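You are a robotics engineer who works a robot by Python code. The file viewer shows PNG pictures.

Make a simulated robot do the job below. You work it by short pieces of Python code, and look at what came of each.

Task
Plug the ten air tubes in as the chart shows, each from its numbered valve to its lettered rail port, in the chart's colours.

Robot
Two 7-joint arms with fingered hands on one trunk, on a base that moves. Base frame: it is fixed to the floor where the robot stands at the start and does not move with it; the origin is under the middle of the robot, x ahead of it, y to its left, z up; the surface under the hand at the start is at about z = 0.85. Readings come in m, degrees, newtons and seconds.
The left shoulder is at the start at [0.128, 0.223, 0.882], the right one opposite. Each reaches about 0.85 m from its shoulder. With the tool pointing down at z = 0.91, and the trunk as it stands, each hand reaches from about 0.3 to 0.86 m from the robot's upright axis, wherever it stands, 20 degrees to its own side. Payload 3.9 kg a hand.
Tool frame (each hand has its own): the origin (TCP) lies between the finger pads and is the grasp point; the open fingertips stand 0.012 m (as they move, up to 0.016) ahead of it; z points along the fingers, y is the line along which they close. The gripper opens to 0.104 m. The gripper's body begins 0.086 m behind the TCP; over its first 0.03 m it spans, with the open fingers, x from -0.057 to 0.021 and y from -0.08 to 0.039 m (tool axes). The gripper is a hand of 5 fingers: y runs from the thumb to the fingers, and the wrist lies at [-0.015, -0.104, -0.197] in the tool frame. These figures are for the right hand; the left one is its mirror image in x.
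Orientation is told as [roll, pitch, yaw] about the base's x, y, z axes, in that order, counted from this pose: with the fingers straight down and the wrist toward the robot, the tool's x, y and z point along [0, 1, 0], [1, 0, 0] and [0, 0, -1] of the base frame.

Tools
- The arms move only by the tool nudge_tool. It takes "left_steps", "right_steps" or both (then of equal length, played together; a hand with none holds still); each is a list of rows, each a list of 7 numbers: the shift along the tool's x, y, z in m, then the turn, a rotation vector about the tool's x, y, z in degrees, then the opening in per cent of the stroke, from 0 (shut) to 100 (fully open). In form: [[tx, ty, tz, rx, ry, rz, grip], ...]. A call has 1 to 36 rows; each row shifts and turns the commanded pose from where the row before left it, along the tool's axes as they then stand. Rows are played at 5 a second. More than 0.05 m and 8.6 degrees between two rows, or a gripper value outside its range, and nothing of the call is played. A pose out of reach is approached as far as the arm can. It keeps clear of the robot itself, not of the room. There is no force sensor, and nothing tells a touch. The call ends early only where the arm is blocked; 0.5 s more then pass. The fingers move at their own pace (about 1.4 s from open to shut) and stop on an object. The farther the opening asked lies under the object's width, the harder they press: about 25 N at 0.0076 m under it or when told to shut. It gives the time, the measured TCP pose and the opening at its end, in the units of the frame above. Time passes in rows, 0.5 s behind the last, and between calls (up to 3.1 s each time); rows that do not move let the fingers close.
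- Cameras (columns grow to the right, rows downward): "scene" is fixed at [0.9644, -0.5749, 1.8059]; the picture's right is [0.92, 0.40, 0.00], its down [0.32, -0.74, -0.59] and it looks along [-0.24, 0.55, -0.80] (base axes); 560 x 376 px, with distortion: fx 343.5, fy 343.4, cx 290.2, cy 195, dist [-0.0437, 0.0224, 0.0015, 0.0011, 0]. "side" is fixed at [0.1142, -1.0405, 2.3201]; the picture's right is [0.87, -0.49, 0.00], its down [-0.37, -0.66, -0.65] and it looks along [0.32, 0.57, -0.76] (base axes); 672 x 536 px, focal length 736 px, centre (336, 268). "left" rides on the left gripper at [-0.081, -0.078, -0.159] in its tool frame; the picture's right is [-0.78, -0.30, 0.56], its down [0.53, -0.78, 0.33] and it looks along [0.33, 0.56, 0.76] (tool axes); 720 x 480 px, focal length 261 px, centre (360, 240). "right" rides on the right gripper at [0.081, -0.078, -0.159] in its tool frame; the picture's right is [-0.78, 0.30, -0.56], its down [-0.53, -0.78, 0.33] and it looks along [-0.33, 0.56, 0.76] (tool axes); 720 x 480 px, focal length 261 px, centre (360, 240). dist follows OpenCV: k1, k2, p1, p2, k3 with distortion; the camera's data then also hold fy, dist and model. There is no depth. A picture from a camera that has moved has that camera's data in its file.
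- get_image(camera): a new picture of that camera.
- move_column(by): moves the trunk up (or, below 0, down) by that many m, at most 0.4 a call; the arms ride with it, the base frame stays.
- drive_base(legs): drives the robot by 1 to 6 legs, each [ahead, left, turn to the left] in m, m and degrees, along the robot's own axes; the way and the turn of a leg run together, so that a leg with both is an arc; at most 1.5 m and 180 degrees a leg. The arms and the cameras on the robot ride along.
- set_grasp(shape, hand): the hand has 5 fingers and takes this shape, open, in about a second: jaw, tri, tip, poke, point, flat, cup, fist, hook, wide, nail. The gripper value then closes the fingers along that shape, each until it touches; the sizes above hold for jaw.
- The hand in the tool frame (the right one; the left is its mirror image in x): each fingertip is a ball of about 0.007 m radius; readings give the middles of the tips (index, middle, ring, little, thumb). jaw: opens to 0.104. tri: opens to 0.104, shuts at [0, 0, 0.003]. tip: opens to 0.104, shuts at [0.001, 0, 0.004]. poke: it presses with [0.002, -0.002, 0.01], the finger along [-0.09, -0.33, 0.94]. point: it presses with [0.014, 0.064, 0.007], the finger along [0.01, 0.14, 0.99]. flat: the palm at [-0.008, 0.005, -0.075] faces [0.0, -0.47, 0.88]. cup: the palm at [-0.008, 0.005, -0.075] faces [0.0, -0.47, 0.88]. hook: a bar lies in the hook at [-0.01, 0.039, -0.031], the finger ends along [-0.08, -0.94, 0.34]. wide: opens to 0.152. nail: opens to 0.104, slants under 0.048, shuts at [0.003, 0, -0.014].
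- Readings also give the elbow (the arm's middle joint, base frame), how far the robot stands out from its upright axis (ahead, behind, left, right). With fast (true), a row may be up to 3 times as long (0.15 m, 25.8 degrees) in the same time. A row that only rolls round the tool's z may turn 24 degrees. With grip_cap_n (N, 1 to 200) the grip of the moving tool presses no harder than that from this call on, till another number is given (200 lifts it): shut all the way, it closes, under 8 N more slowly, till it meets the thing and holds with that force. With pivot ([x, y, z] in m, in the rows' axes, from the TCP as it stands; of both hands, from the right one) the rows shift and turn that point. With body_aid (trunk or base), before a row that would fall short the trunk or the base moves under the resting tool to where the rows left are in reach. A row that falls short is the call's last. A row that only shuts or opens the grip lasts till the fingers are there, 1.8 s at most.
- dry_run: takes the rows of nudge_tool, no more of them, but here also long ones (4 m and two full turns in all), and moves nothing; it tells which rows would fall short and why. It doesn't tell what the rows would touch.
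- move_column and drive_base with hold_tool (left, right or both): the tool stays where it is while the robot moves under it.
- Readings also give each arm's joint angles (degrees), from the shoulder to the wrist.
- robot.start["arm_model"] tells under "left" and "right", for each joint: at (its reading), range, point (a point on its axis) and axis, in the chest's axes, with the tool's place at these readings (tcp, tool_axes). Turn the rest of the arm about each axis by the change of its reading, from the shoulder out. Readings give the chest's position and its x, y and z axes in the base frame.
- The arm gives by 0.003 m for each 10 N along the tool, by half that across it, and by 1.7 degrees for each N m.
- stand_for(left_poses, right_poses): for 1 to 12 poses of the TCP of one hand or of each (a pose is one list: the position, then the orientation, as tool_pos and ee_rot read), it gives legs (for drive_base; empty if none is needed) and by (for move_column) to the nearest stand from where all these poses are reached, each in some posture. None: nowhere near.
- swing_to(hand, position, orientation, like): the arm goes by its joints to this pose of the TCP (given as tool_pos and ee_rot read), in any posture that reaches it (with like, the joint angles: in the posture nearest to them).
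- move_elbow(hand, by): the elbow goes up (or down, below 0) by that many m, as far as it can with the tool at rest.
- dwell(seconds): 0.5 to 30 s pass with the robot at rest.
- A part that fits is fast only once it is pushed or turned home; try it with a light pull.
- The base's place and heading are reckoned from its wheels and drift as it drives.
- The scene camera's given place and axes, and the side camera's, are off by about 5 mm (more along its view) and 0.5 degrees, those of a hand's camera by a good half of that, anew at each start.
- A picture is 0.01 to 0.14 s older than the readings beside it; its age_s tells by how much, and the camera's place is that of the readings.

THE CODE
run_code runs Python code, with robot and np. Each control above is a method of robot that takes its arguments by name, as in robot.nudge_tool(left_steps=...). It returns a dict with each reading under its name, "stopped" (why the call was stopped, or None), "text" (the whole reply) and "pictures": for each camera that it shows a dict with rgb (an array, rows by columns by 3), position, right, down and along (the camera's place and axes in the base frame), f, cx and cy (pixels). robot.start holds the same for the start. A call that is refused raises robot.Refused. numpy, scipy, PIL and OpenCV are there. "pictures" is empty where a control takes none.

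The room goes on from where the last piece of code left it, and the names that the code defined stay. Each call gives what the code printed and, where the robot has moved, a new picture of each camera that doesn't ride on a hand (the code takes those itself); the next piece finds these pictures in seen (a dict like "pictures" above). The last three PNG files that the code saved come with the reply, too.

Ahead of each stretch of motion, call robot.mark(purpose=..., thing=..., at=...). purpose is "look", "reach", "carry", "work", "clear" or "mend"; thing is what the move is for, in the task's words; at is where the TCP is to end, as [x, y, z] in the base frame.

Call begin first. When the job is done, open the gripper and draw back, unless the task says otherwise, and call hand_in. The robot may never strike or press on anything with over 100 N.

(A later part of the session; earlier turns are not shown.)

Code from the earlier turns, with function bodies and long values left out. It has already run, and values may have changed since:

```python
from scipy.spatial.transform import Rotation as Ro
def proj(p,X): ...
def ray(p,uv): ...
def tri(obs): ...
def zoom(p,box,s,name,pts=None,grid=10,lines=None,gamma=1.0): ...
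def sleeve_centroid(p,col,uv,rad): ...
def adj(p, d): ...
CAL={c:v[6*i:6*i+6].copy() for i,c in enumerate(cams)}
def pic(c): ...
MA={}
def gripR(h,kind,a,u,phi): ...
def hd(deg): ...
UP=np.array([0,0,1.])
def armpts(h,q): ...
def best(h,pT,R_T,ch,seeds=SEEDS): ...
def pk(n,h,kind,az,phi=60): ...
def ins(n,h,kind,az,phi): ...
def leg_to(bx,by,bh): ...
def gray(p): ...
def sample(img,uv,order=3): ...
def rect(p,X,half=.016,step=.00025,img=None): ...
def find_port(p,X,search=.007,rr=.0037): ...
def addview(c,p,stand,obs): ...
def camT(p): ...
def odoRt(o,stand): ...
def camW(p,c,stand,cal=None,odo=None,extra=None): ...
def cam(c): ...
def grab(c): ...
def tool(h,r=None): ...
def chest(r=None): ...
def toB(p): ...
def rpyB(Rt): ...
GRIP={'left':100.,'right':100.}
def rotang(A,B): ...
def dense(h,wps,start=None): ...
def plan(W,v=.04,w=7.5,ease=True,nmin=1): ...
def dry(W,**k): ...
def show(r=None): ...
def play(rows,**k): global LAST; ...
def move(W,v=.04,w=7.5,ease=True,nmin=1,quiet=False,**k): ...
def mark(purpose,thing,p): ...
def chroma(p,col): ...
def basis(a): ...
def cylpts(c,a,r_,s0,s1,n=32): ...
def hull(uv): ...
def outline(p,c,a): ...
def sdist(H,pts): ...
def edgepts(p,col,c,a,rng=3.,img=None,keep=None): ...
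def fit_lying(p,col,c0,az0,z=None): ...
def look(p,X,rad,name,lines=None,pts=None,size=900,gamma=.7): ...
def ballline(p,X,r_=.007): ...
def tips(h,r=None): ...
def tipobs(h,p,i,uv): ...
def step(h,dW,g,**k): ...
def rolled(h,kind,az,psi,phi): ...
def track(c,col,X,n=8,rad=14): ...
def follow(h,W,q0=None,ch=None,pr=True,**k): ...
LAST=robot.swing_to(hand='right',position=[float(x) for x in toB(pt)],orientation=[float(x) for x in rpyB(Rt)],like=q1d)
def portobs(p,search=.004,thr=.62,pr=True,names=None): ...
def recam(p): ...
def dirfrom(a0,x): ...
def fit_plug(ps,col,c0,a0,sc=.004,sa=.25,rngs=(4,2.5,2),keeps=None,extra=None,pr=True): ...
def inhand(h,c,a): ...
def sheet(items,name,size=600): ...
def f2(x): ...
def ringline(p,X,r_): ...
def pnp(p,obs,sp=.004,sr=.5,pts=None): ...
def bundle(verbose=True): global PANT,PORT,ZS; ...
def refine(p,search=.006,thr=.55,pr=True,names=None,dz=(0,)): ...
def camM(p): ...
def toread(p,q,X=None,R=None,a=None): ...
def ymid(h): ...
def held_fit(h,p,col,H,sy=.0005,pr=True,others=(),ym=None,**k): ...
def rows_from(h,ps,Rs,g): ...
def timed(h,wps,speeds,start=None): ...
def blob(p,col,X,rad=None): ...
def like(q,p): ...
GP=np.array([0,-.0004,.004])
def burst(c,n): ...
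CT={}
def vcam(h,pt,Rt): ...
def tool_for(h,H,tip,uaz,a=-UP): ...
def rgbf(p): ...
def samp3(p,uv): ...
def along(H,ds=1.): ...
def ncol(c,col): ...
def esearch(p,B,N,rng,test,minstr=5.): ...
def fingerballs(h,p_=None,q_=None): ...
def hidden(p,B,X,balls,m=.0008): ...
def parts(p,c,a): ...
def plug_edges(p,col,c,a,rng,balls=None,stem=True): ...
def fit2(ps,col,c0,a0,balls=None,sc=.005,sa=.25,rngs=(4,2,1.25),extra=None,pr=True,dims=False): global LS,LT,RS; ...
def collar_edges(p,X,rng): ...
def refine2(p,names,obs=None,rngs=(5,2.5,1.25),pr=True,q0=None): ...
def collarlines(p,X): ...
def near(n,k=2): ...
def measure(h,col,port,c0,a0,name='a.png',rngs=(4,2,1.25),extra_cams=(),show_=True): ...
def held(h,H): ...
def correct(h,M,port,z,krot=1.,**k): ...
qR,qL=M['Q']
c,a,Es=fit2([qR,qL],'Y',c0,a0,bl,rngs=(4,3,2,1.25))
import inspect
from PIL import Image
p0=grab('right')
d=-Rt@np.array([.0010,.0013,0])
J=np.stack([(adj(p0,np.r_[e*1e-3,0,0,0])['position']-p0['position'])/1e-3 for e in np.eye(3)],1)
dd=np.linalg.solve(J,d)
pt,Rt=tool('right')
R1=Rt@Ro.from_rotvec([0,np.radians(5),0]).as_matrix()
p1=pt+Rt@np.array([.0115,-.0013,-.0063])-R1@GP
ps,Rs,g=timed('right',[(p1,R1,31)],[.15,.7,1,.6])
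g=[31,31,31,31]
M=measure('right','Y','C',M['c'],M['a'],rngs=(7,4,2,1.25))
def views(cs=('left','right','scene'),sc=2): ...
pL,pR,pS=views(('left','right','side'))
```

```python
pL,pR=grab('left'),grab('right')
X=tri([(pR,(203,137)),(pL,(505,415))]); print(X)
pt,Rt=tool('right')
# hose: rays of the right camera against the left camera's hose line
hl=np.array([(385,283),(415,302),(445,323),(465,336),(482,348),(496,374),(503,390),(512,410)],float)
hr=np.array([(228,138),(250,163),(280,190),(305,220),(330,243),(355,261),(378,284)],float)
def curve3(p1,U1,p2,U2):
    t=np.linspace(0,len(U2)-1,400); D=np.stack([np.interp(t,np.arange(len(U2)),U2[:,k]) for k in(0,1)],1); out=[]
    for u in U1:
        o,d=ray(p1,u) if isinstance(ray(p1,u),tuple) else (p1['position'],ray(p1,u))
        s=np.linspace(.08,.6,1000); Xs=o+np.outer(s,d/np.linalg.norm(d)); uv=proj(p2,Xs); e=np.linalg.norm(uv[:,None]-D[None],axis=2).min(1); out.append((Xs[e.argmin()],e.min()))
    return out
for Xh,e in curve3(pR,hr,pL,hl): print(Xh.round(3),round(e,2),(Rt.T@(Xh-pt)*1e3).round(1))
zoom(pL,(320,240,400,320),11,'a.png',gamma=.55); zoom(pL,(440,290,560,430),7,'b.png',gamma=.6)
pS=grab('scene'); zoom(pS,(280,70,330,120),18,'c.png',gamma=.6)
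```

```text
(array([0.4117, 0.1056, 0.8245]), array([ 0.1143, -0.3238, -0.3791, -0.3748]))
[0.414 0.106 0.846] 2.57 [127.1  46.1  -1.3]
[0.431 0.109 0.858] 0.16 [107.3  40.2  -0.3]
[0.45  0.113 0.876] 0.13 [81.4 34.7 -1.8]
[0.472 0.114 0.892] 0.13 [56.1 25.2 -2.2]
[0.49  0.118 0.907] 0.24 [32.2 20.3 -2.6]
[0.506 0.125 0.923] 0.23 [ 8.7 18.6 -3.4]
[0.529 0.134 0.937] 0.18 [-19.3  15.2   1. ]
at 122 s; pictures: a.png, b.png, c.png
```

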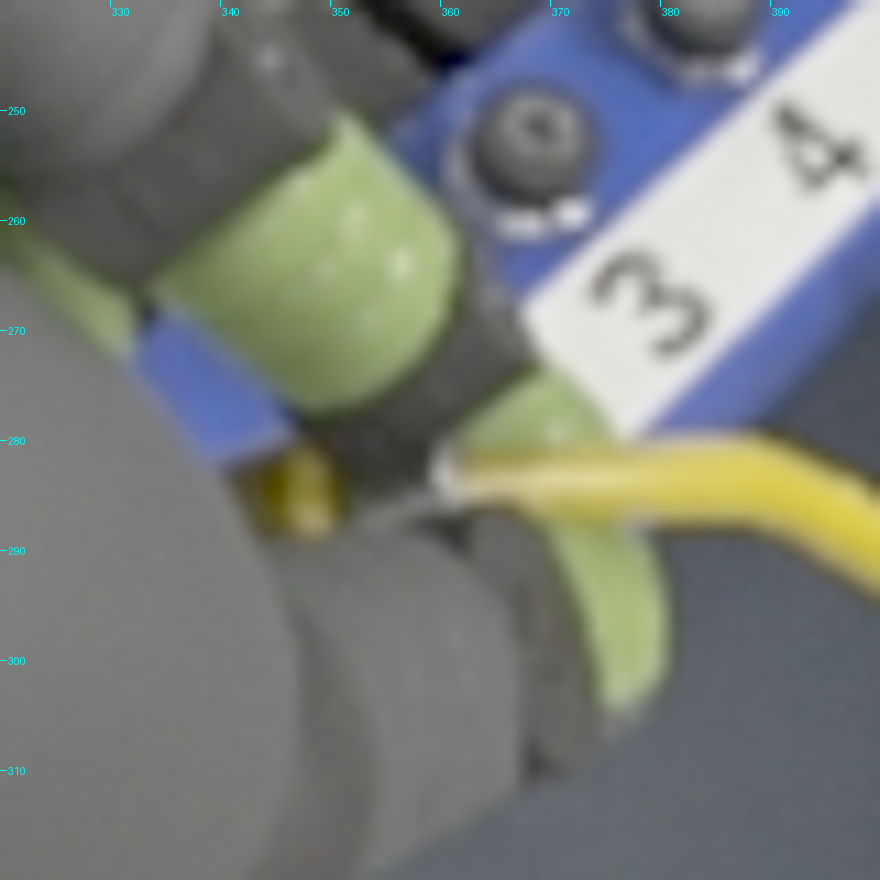

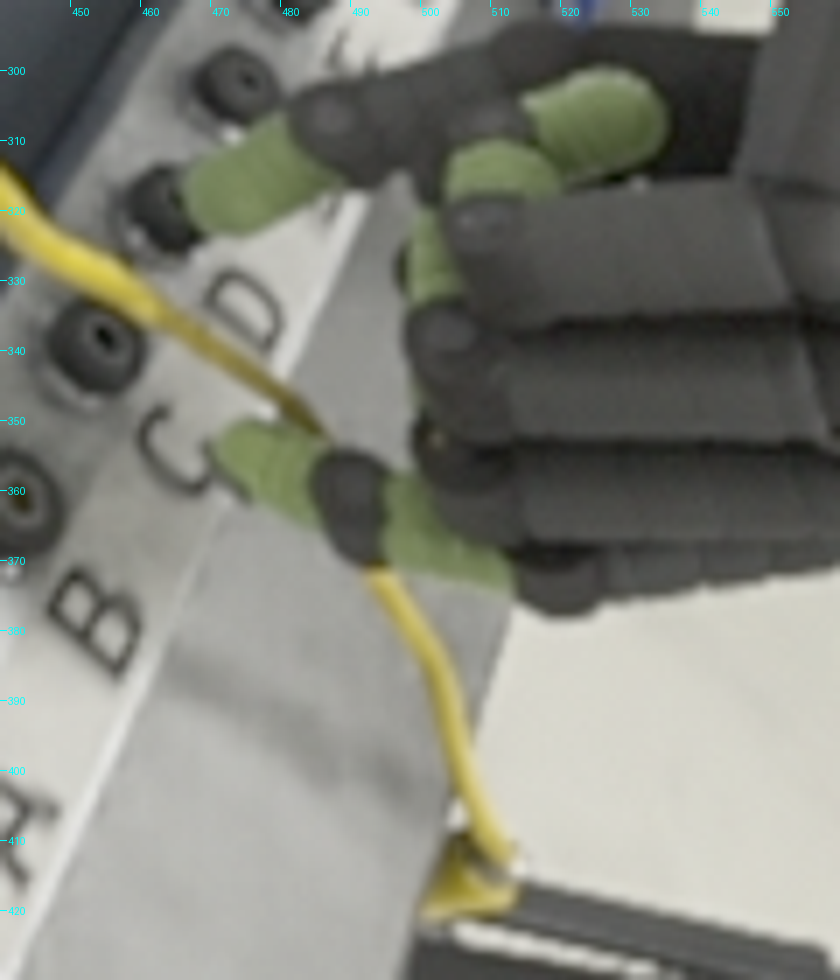

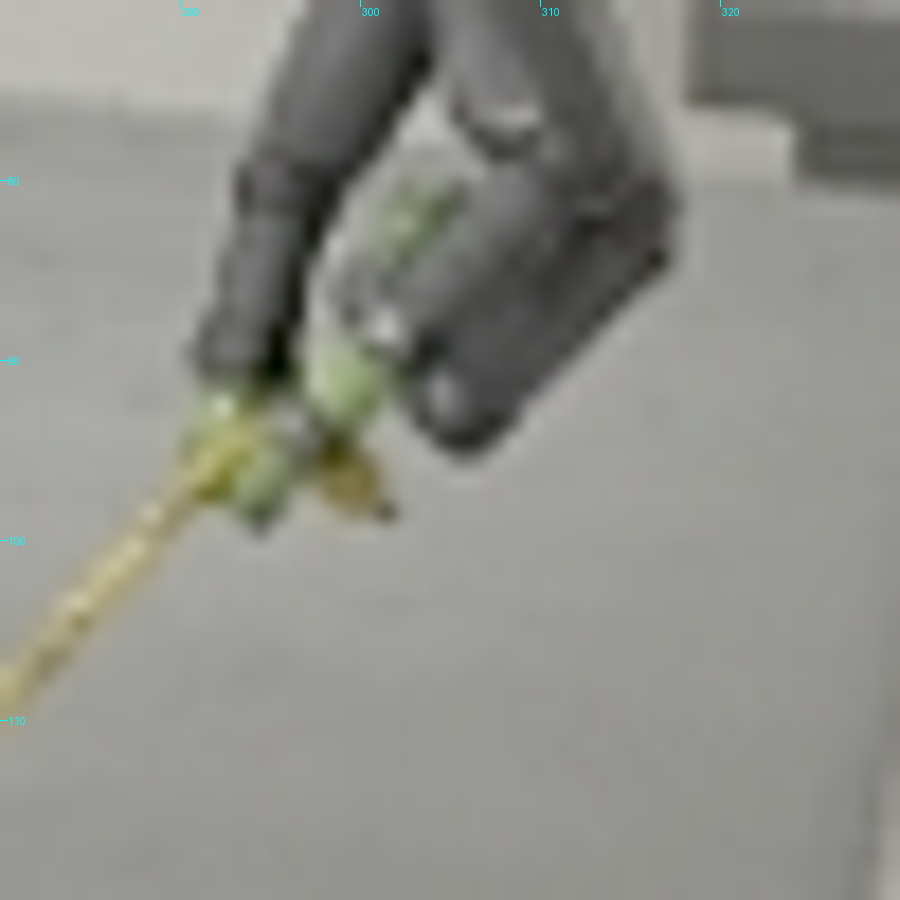

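```python
pt,Rt=tool('right'); pl,Rl=tool('left')
print(Rt.round(2),Rl.round(2))
p1=pt+Rt@np.array([0,.008,.008])
Rb=gripR('right','rev',-UP,hd(208),28); Rc=gripR('right','rev',-UP,hd(208),35)
WR=[(p1,Rt,0),([.478,.117,.975],Rb,0),([.485,.125,1.06],Rb,0),([.55,.15,1.16],Rc,0),([.60,.16,1.19],Rc,0)]
follow('right',WR,v=.05,w=8);
Rl2=gripR('left','pen',-UP,hd(40),25); print(Rl2.round(2))
WL=[(pl,Rl,0),([.61,.23,1.06],Rl,0),([.635,.23,1.06],Rl,0),([.655,.215,1.03],gripR('left','pen',-UP,hd(50),35),0),([.655,.195,1.0],Rl2,0)]
follow('left',WL,v=.05,w=8);
for h in MA: print(h,np.degrees(MA[h]['lo']).round(),np.degrees(MA[h]['hi']).round())
for u in (30,50,70,90):
  for phi in(0,20):
    print(u,phi,best('left',PORT['1']+UP*.02,gripR('left','pen',-UP,hd(u),phi),chest()), best('left',PORT['C']+UP*.02,gripR('left','pen',-UP,hd(u),phi),chest()))
```

```text
[[-0.68 -0.48  0.56]
 [-0.37  0.88  0.31]
 [-0.64  0.   -0.77]] [[ 0.33  0.85 -0.42]
 [ 0.52 -0.53 -0.67]
 [-0.79  0.   -0.62]]
[0.521 0.123 0.922] [  89.   39. -111.  127.   31.  -35.    6.] 0.0 [ 0.56 -0.3   1.18]
[0.488 0.118 0.954] [  97.   37. -110.  131.   45.  -38.    8.] 0.0001 [ 0.56 -0.29  1.21]
[0.478 0.118 0.992] [ 106.   36. -110.  132.   59.  -37.    6.] 0.0001 [ 0.55 -0.29  1.26]
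[0.482 0.122 1.034] [ 113.   36. -109.  131.   70.  -36.    1.] 0.0 [ 0.54 -0.29  1.29]
[0.488 0.127 1.072] [ 119.   36. -107.  129.   81.  -36.   -4.] 0.0 [ 0.53 -0.29  1.32]
[0.505 0.135 1.108] [ 122.   36. -105.  125.   88.  -37.  -11.] 0.0 [ 0.53 -0.29  1.33]
[0.53  0.144 1.14 ] [ 123.   36. -103.  119.   95.  -39.  -20.] 0.0 [ 0.52 -0.29  1.34]
[0.558 0.152 1.167] [ 123.   35. -101.  113.  101.  -41.  -28.] 0.0 [ 0.52 -0.29  1.34]
[0.585 0.157 1.183] [122.  34. -99. 106. 106. -43. -36.] 0.0 [ 0.53 -0.28  1.34]
[0.6  0.16 1.19] [121.  34. -98. 102. 109. -45. -39.] 0.0 [ 0.53 -0.28  1.33]
[[ 0.69  0.64 -0.32]
 [ 0.58 -0.77 -0.27]
 [-0.42  0.   -0.91]]
[0.623 0.234 1.05 ] [ 79.  28. -71.  56. 132. -77. -12.] 0.0 [0.32 0.44 1.14]
[0.636 0.23  1.06 ] [ 81.  25. -71.  52. 132. -79. -13.] 0.0 [0.33 0.43 1.15]
[0.649 0.226 1.051] [ 83.  22. -73.  48. 128. -80. -18.] 0.0 [0.35 0.41 1.16]
[0.655 0.218 1.035] [ 84.  20. -75.  48. 125. -78. -22.] 0.0 [0.35 0.4  1.16]
[0.655 0.209 1.02 ] [ 84.  19. -76.  50. 122. -77. -26.] 0.0 [0.36 0.4  1.16]
[0.655 0.2   1.007] [ 84.  17. -77.  51. 120. -77. -30.] 0.0 [0.36 0.39 1.16]
[0.655 0.195 1.   ] [ 84.  17. -78.  51. 118. -76. -32.] 0.0001 [0.36 0.39 1.16]
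left [ -66.  -23. -147.    2. -164. -115. -172.] [170. 147. 147. 144. 164. 115. 172.]
right [ -66.  -23. -147.    2. -164. -115. -172.] [170. 147. 147. 144. 164. 115. 172.]
30 0 (1.0, array([ 74.,  14., -65.,  58.,  89., -70., -44.]), np.float64(0.142), np.float64(0.168), np.float64(0.571)) (1.0, array([ 57.,  26., -61., 105.,  71., -72., -13.]), np.float64(0.153), np.float64(0.133), np.float64(0.414))
30 20 None (1.0, array([ 60.,  24., -62.,  90.,  92., -75., -18.]), np.float64(0.15), np.float64(0.125), np.float64(0.476))
50 0 (1.0, array([ 67.,  16., -57.,  71.,  68., -69., -16.]), np.float64(0.14), np.float64(0.142), np.float64(0.538)) (1.0, array([ 47.,  22., -52., 113.,  50., -81.,   7.]), np.float64(0.129), np.float64(0.116), np.float64(0.384))
50 20 (1.0, array([ 72.,  12., -57.,  49.,  90., -74., -26.]), np.float64(0.136), np.float64(0.155), np.float64(0.59)) (1.0, array([ 50.,  25., -52., 101.,  73., -74.,   5.]), np.float64(0.143), np.float64(0.113), np.float64(0.431))
70 0 (1.0, array([ 59.,  12., -46.,  79.,  45., -77.,   5.]), np.float64(0.122), np.float64(0.111), np.float64(0.513)) (1.0, array([ 39.,  14., -46., 117.,  30., -93.,  21.]), np.float64(0.093), np.float64(0.105), np.float64(0.364))
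70 20 (1.0, array([ 62.,  15., -47.,  68.,  68., -70.,   2.]), np.float64(0.133), np.float64(0.124), np.float64(0.545)) (1.0, array([ 39.,  21., -42., 112.,  52., -80.,  24.]), np.float64(0.118), np.float64(0.104), np.float64(0.388))
90 0 (1.0, array([ 53.,   4., -39.,  83.,  23., -86.,  21.]), np.float64(0.096), np.float64(0.088), np.float64(0.5)) (1.0, array([ 70.,  24., -83., 118.,  37., -86.,  71.]), np.float64(0.158), np.float64(0.164), np.float64(0.359))
90 20 (1.0, array([ 52.,  11., -35.,  81.,  43., -76.,  24.]), np.float64(0.11), np.float64(0.093), np.float64(0.507)) (1.0, array([ 29.,  12., -35., 119.,  28., -90.,  37.]), np.float64(0.075), np.float64(0.103), np.float64(0.355))
at 122 s; pictures: none, as the robot has not moved
```

```python
mark('mend','yellow tube',[.60,.16,1.19])
rows=rows_from('right',[pt+Rt@np.array([0,.003,.005]),p1,p1],[Rt]*3,[22,10,0])+[[0,0,0,0,0,0,0]]
play({'right':rows},grip_cap_n=8); show()
pR=grab('right'); pL=grab('left')
sheet([(pR,tool('right')[0],50,None,None),(pL,tool('right')[0],35,None,None)],'a.png',700)
```

```text
left: p [0.6449 0.2391 1.0331] open 0.0 q [79.4, 23.6, -71.4, 46.7, 131.9, -79.7, -16.8] elbow [0.339 0.421 1.14 ]
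right: p [0.5227 0.1221 0.919 ] open 0.0 q [86.8, 40.0, -109.9, 127.4, 27.8, -35.4, 5.9] elbow [ 0.555 -0.306  1.17 ]
t 124.1 stopped None chest z 1.1961
at 125 s; pictures: scene, side, a.png
```

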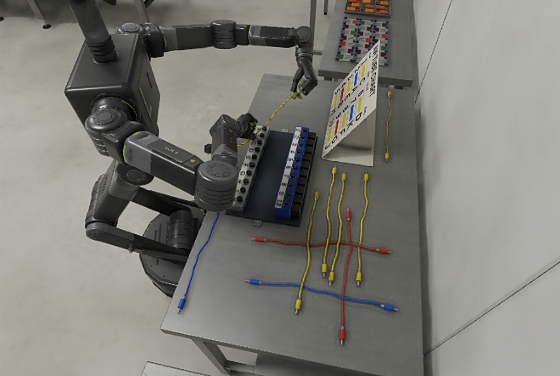

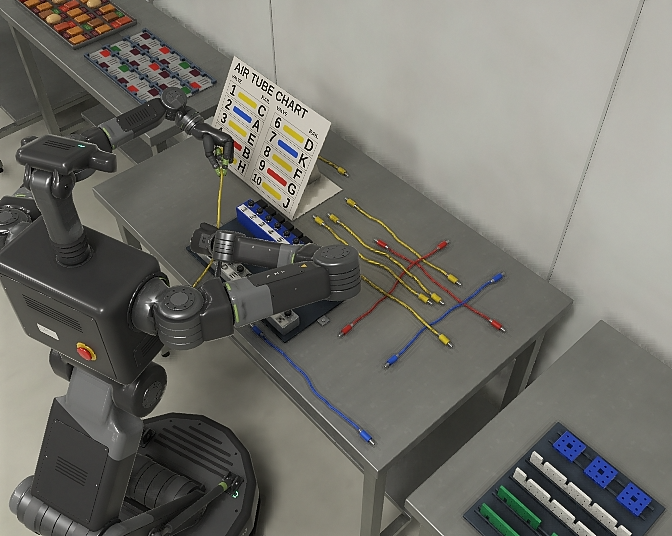

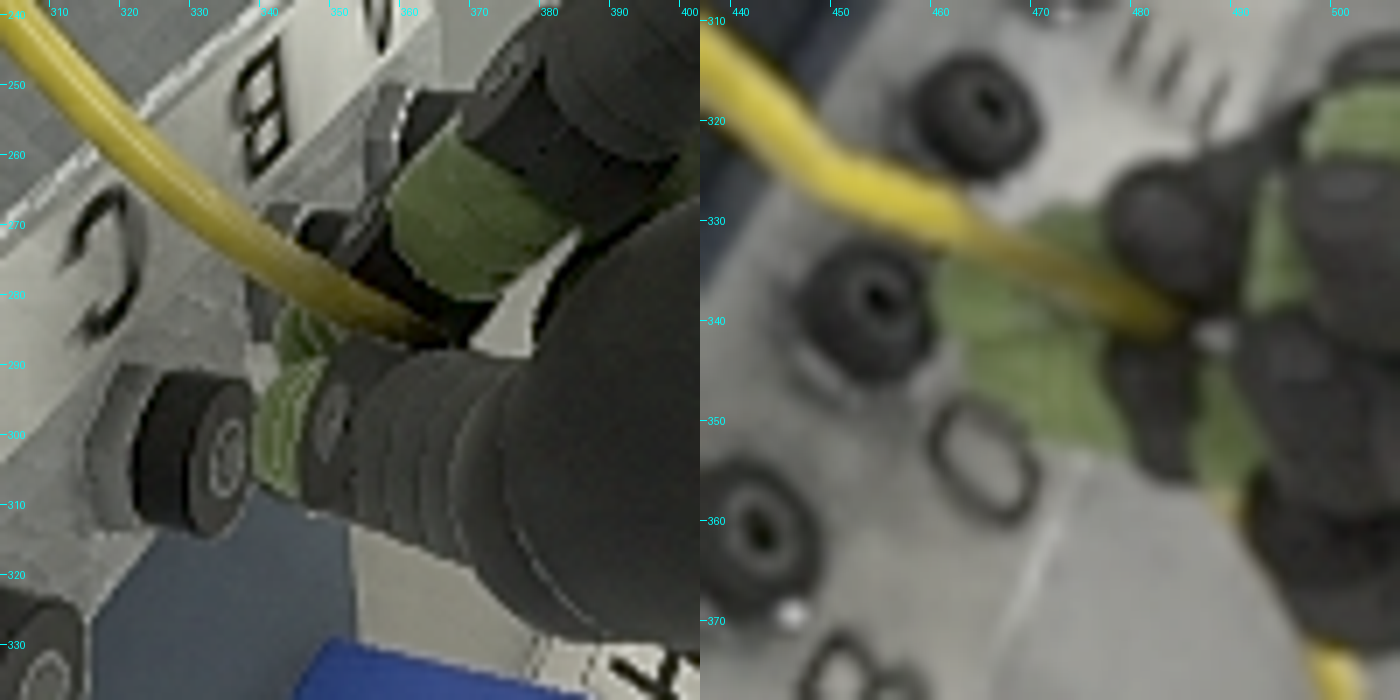

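```python
WR=[([.480,.117,.972],Rb,0),([.487,.125,1.06],Rb,0),([.55,.15,1.15],Rc,0)]
WL=[([.612,.232,1.06],Rl,0),([.635,.235,1.06],Rl,0),([.655,.215,1.03],gripR('left','pen',-UP,hd(50),38),0)]
for a_,b_ in zip(WR,WL): print(np.linalg.norm(np.array(a_[0])-b_[0]).round(3))
move({'right':WR,'left':WL},v=.022,w=5); show()
pL,pR,pS=views()
```

```text
0.196
0.184
0.172
right 14 rows; off [1.1 1.1 0.9] 0.52
left 14 rows; off [-1.7  0.2  1.1] 0.37
left: p [0.6533 0.2152 1.0311] open 0.0 q [83.3, 19.2, -74.3, 47.5, 124.7, -78.9, -22.8] elbow [0.354 0.4   1.159]
right: p [0.5511 0.1511 1.1509] open 0.0 q [121.1, 35.6, -100.5, 116.1, 95.8, -40.3, -23.9] elbow [ 0.53  -0.292  1.337]
t 129.1 stopped None chest z 1.2
at 131 s; pictures: scene, side, a.png, b.png, c.png
```

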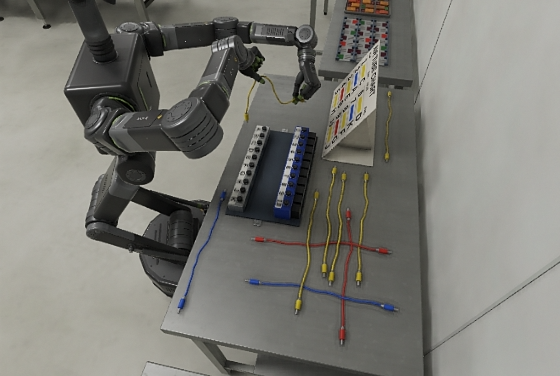

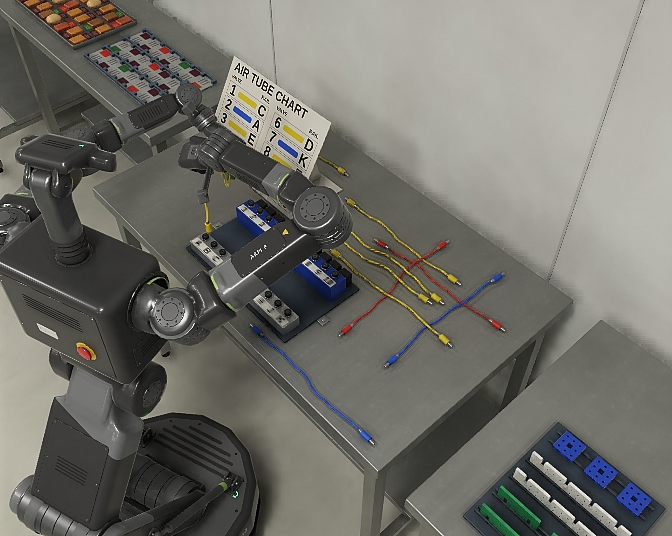

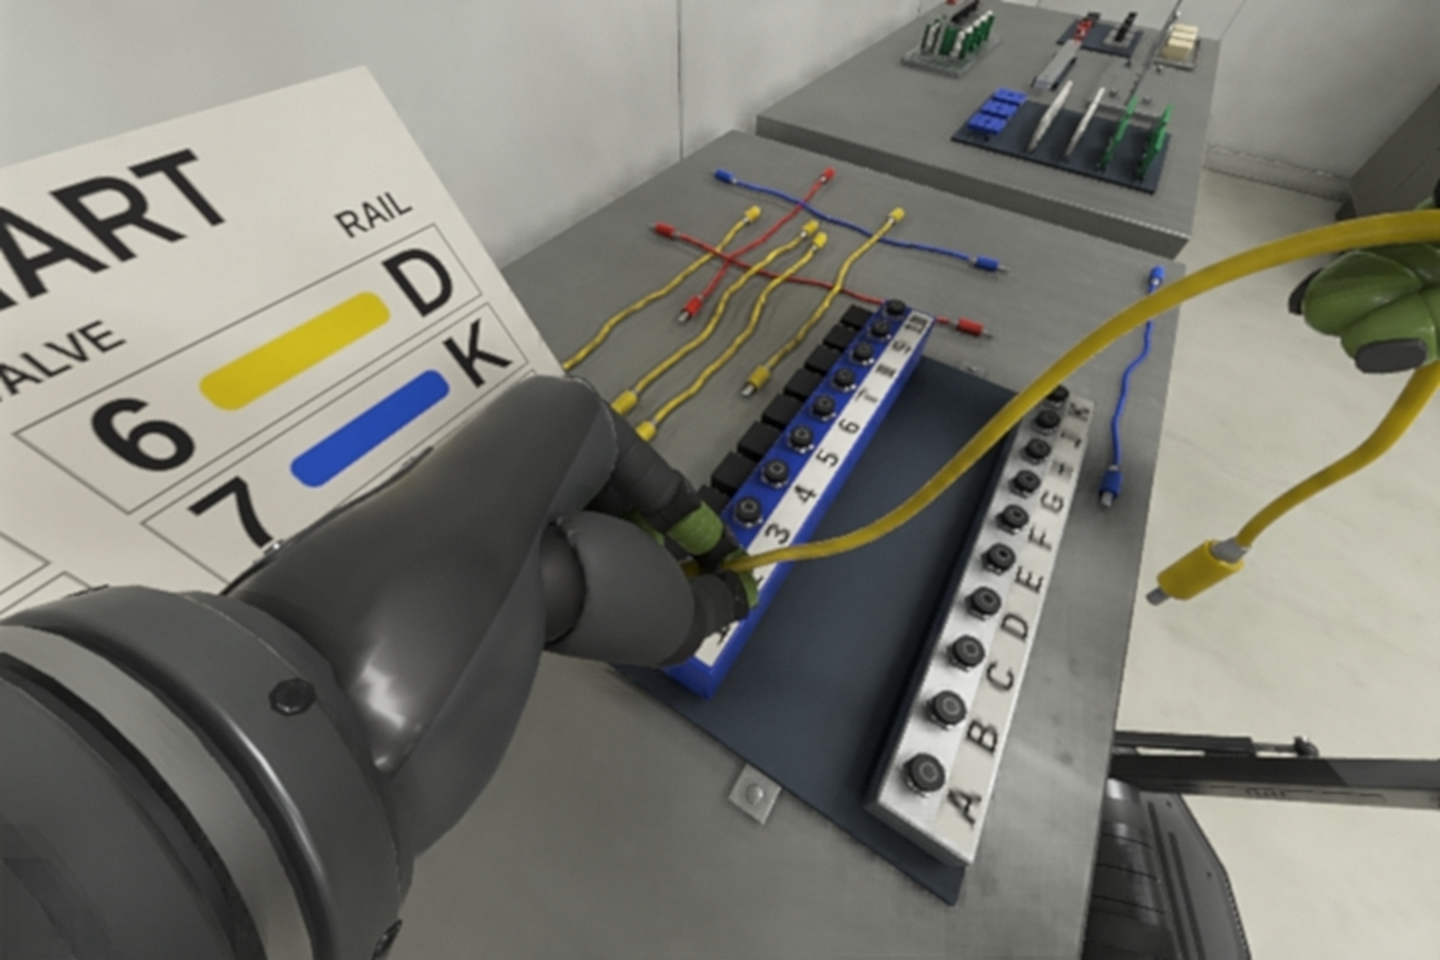

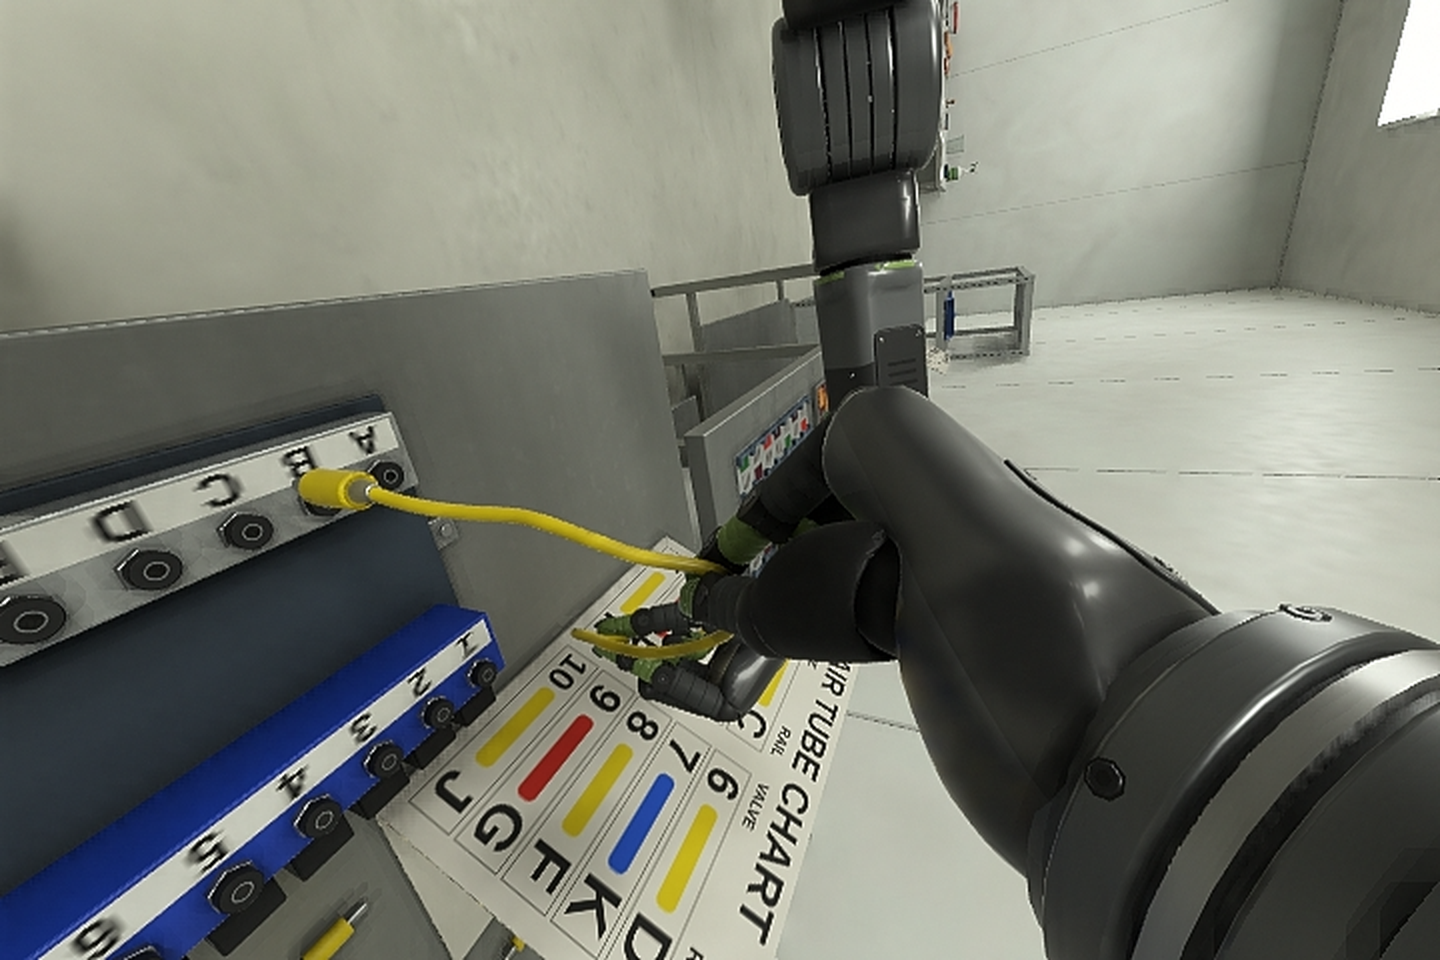

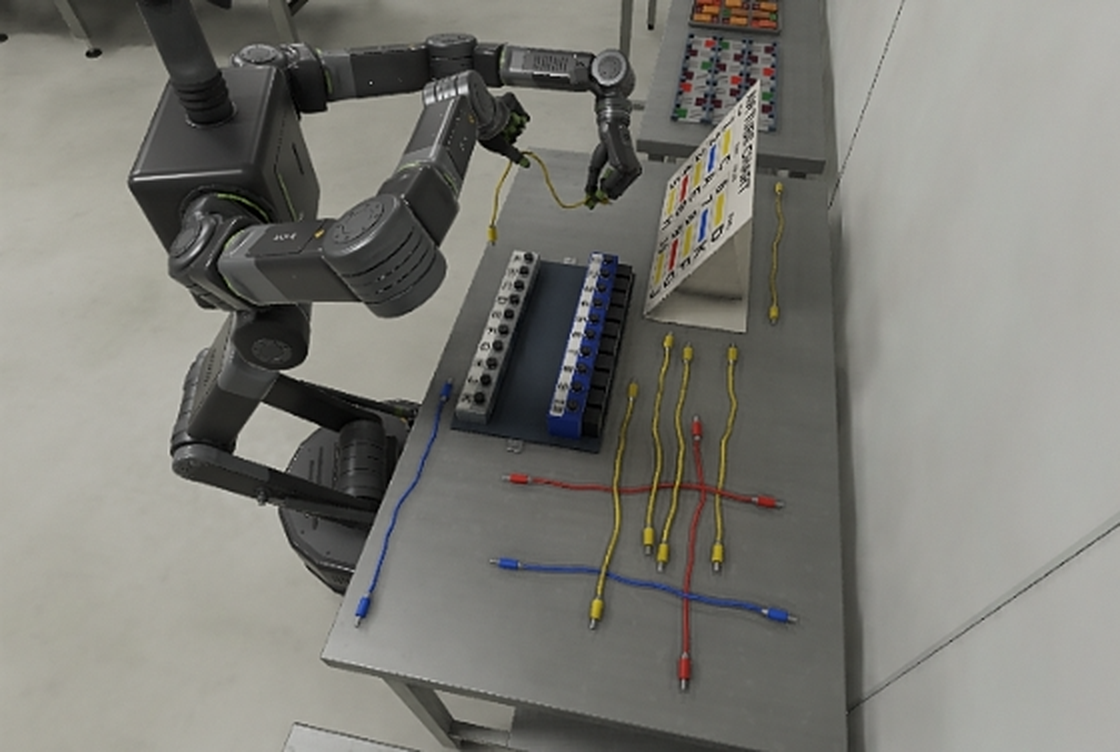

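```python
Rl3=gripR('left','pen',-UP,hd(45),30)
mark('mend','yellow tube',[.652,.197,1.005])
move({'right':[([.605,.165,1.195],Rc,0)],'left':[([.652,.197,1.008],Rl3,0)]},v=.015,w=4)
Rl4=gripR('left','pen',-UP,hd(45),22)
ps,Rs,g=timed('left',[([.69,.232,.985],Rl4,45)],[.01,.01,.3,.7,1,1,.7,.3])
play({'left':rows_from('left',ps,Rs,[12,24,36,45,45,45,45,45])}); show()
pL,pR,pS=views()
```

```text
right 6 rows; off [-1.7 -2.  -2. ] 0.33
left 6 rows; off [ 1.3  1.2 -1.1] 0.45
left: p [0.6907 0.2312 0.9862] open 0.0438 q [84.4, 13.8, -78.4, 39.9, 117.5, -74.8, -37.3] elbow [0.375 0.376 1.164]
right: p [0.6033 0.163  1.1932] open 0.0 q [120.4, 33.2, -96.9, 101.9, 107.6, -45.4, -39.0] elbow [ 0.53  -0.274  1.334]
t 135.9 stopped None chest z 1.1997
at 138 s; pictures: scene, side, a.png, b.png, c.png
```

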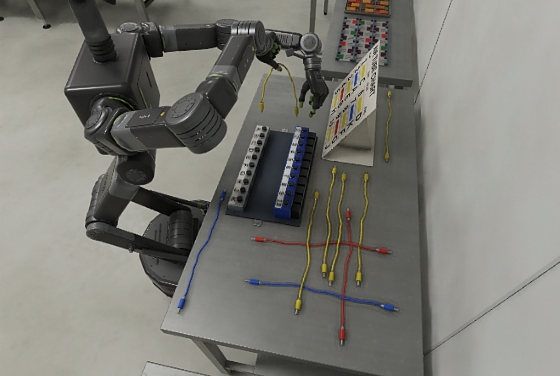

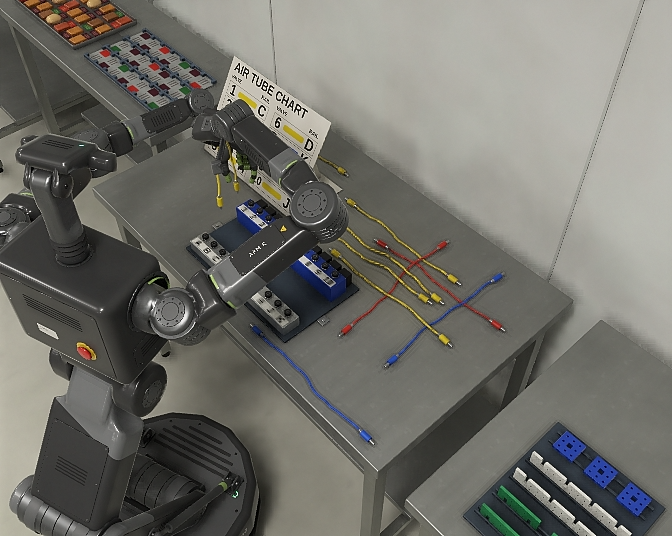

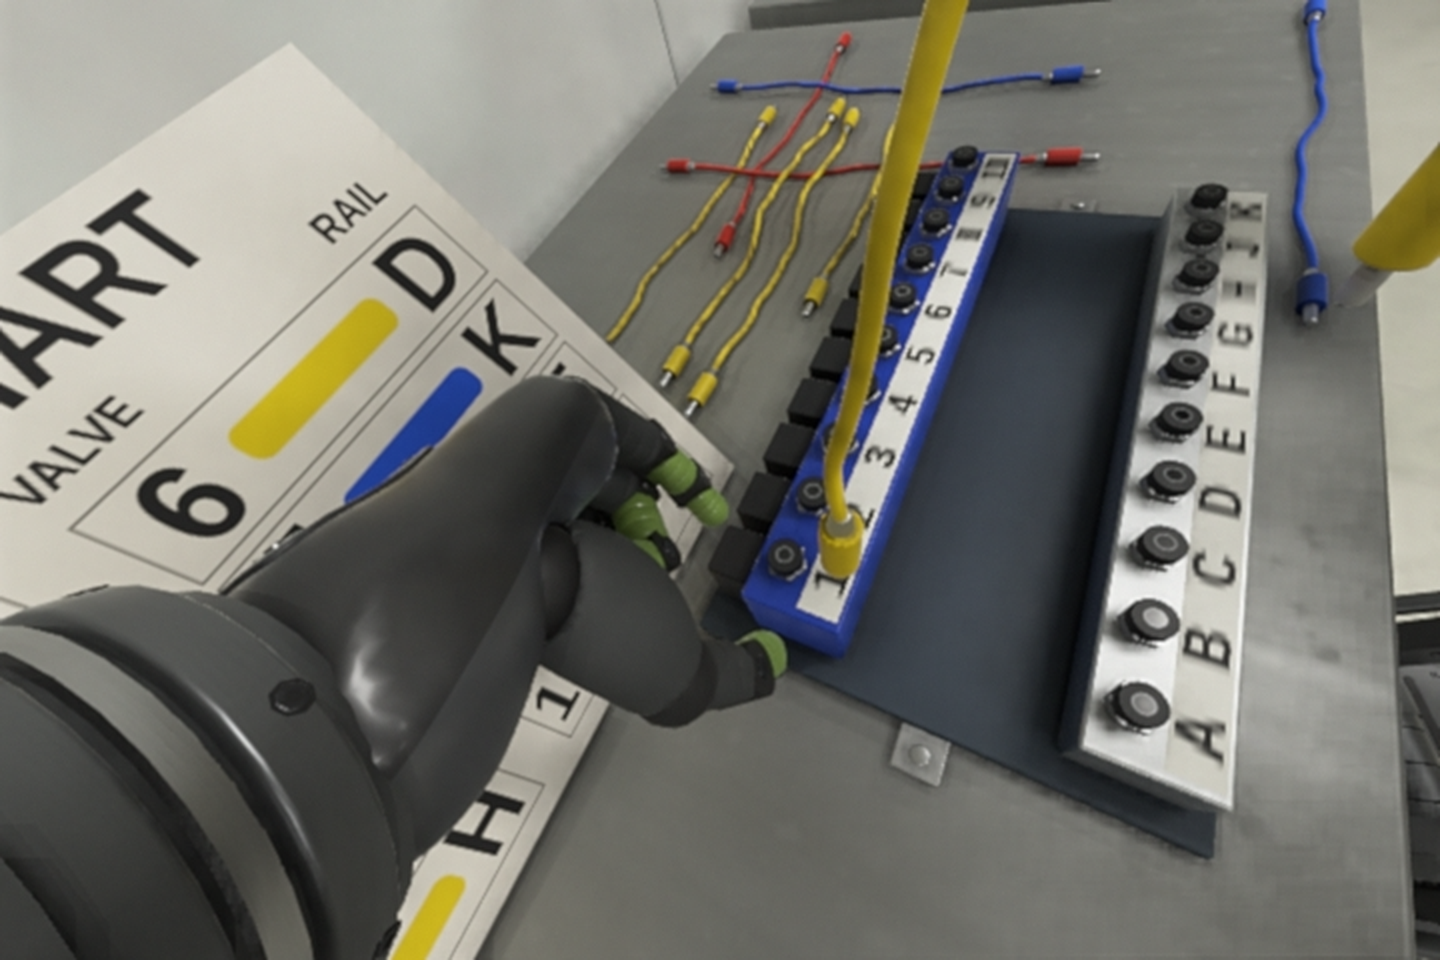

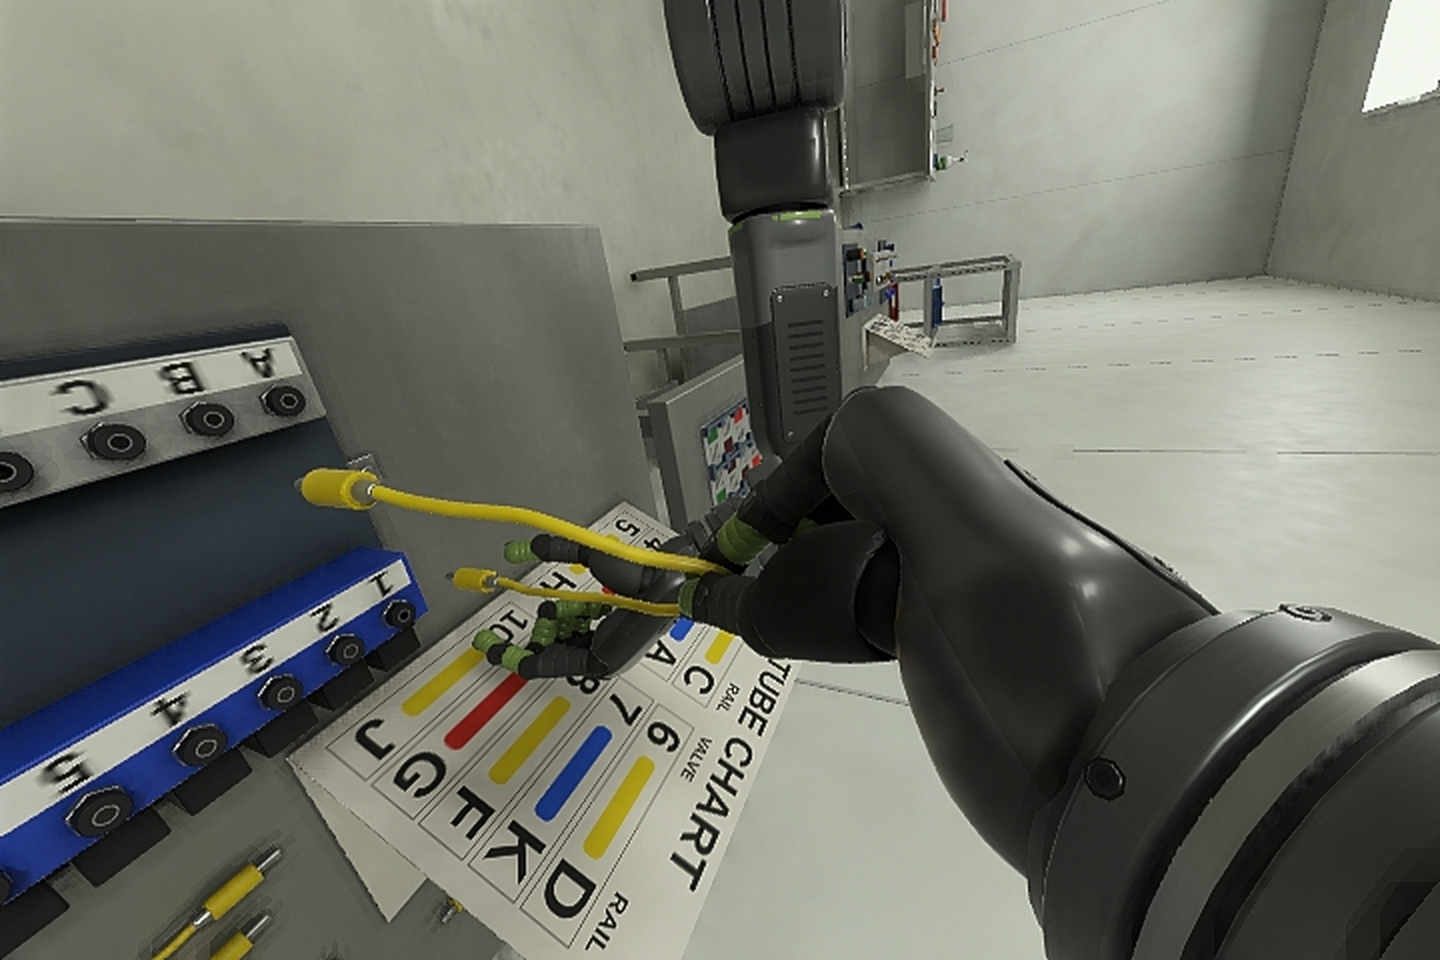

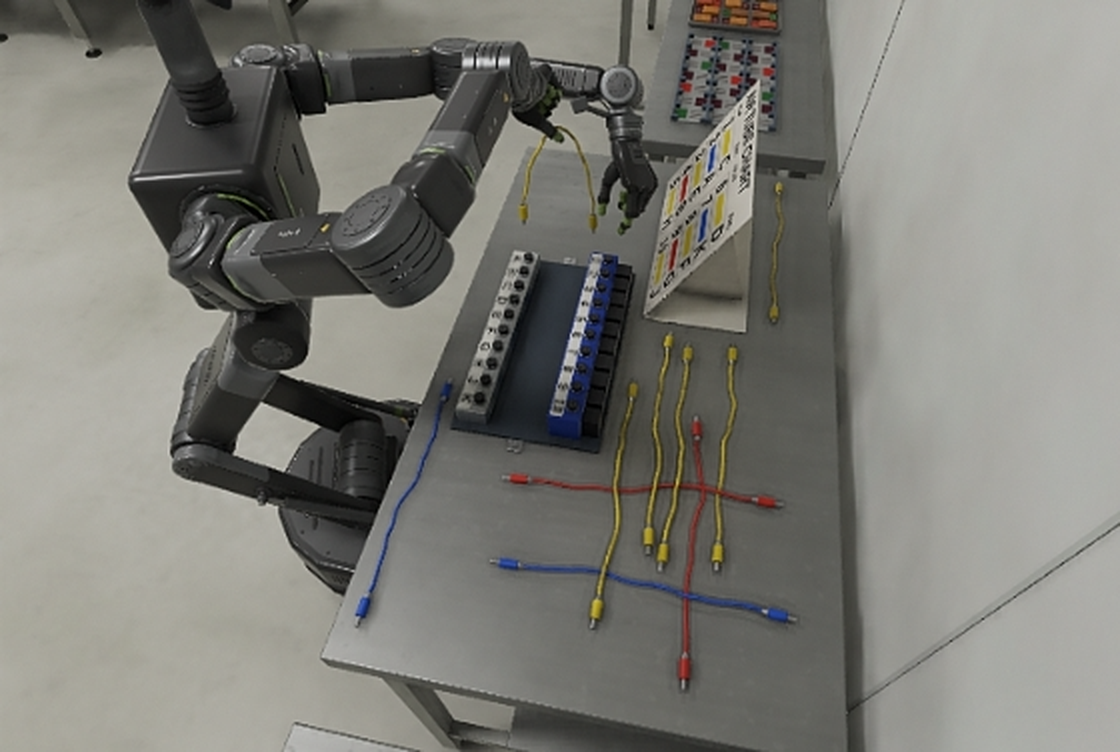

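```python
mark('reach','yellow tube, plug for valve 1',[.655,.215,.98])
LAST=robot.set_grasp(shape='tri',hand='left'); GRIP['left']=100
print(LAST['left_fingertips'],LAST['left_opening'])
def hang2(col,X,n=6,cams=('left','right')):
    out=[]
    for i in range(n):
        ps=[grab(c_) for c_ in cams]; uv=[sleeve_centroid(p,col,proj(p,X)[0],.022*p['f']/np.linalg.norm(X-p['position'])) for p in ps]
        out.append((ps,uv))
    return out
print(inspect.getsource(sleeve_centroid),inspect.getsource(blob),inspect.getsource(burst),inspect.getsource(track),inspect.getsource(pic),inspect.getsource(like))
X=tri([(pL,(420,274)),(pR,(235,290))])[0]; print(X)
```

```text
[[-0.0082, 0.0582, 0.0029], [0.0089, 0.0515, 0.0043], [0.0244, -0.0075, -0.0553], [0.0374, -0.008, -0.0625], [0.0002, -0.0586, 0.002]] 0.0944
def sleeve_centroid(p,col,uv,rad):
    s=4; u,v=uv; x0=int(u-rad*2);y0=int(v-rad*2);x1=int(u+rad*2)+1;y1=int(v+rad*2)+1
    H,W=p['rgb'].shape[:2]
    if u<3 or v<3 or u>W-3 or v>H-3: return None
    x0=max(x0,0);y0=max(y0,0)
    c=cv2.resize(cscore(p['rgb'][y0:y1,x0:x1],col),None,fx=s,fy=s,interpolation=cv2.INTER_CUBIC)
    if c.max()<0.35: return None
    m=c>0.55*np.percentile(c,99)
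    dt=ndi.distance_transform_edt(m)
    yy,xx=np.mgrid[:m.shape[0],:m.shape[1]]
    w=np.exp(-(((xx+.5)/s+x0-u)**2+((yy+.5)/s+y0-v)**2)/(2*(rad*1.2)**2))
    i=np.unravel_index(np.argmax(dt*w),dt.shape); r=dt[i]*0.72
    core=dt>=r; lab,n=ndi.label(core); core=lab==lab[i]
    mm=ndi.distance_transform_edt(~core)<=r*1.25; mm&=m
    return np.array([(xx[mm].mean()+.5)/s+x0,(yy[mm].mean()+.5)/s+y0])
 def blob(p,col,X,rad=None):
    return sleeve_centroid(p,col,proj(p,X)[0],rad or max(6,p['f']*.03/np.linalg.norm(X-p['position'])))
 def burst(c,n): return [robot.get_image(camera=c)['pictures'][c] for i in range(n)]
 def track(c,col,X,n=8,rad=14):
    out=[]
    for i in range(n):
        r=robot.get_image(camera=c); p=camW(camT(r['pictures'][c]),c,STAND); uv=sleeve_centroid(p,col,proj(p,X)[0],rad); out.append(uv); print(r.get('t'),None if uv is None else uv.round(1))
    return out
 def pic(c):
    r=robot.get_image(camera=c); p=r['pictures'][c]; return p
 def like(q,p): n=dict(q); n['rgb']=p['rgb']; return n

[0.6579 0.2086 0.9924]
at 139 s; pictures: scene, side
```

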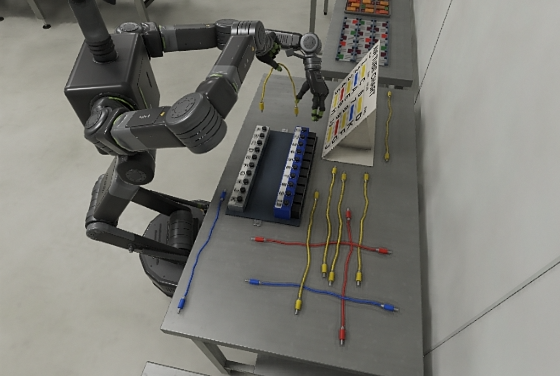

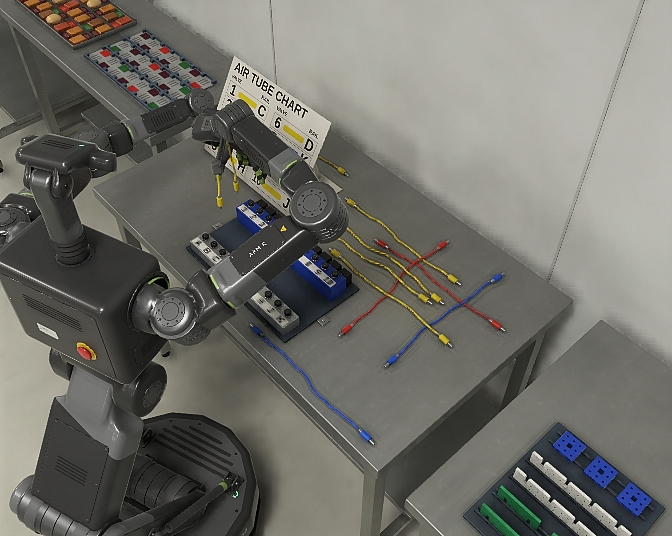

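```python
def st(col,X,n=5,cams=('left','right')):
    P=[[grab(c_) for c_ in cams] for i in range(n)]; Xs=[]
    for ps in P:
        uv=[blob(p,col,X) for p in ps]; Xs.append(tri(list(zip(ps,uv)))[0])
    Xs=np.array(Xs); print(((Xs-Xs.mean(0))*1e3).round(1).tolist(),Xs.mean(0).round(4)); return Xs.mean(0),P[-1]
X,(pL,pR)=st('Y',X,6)
qL,_=refine(pL); qR,_=refine(pR)
c,a,Es=fit2([qL,qR],'Y',X,-UP)
sheet([(q,c,.034*q['f']/((c-q['position'])@q['along']),outline(q,c,a),E) for q,E in zip((qL,qR),Es)],'a.png',700)
H=inhand('left',toread(pL,qL,X=c),toread(pL,qL,a=a))
```

```text
[[0.0, 0.0, 0.0], [0.0, 0.0, -0.0], [-0.0, -0.0, -0.0], [0.0, 0.0, -0.0], [0.0, -0.0, -0.0], [-0.0, 0.0, 0.0]] [0.655  0.2112 0.9952]
left ports ['1', '2', '7', '8', '9', 'C', 'D', 'E', 'F', 'G', 'H', 'J', 'K'] shift [-0.6  1.4 -0. ] rot [0.07 0.16 0.16] rms 0.1
right ports ['1', '2', '3', '4', '5', 'A', 'B', 'C'] shift [ 0.2 -0.1 -1.8] rot [-0.01 -0.04  0.02] rms 0.04
fit [0.6549 0.2109 0.9978] [ 0.012 -0.006 -1.   ] [[64, 0, 4], [46, 12, 11]] [[0.26, None, -0.46], [0.23, -0.18, 0.05]]
left in hand: c [-41.1  -9.6   4.2] a [0.376 0.013 0.926] phi 22.1
at 139 s; pictures: a.png
```

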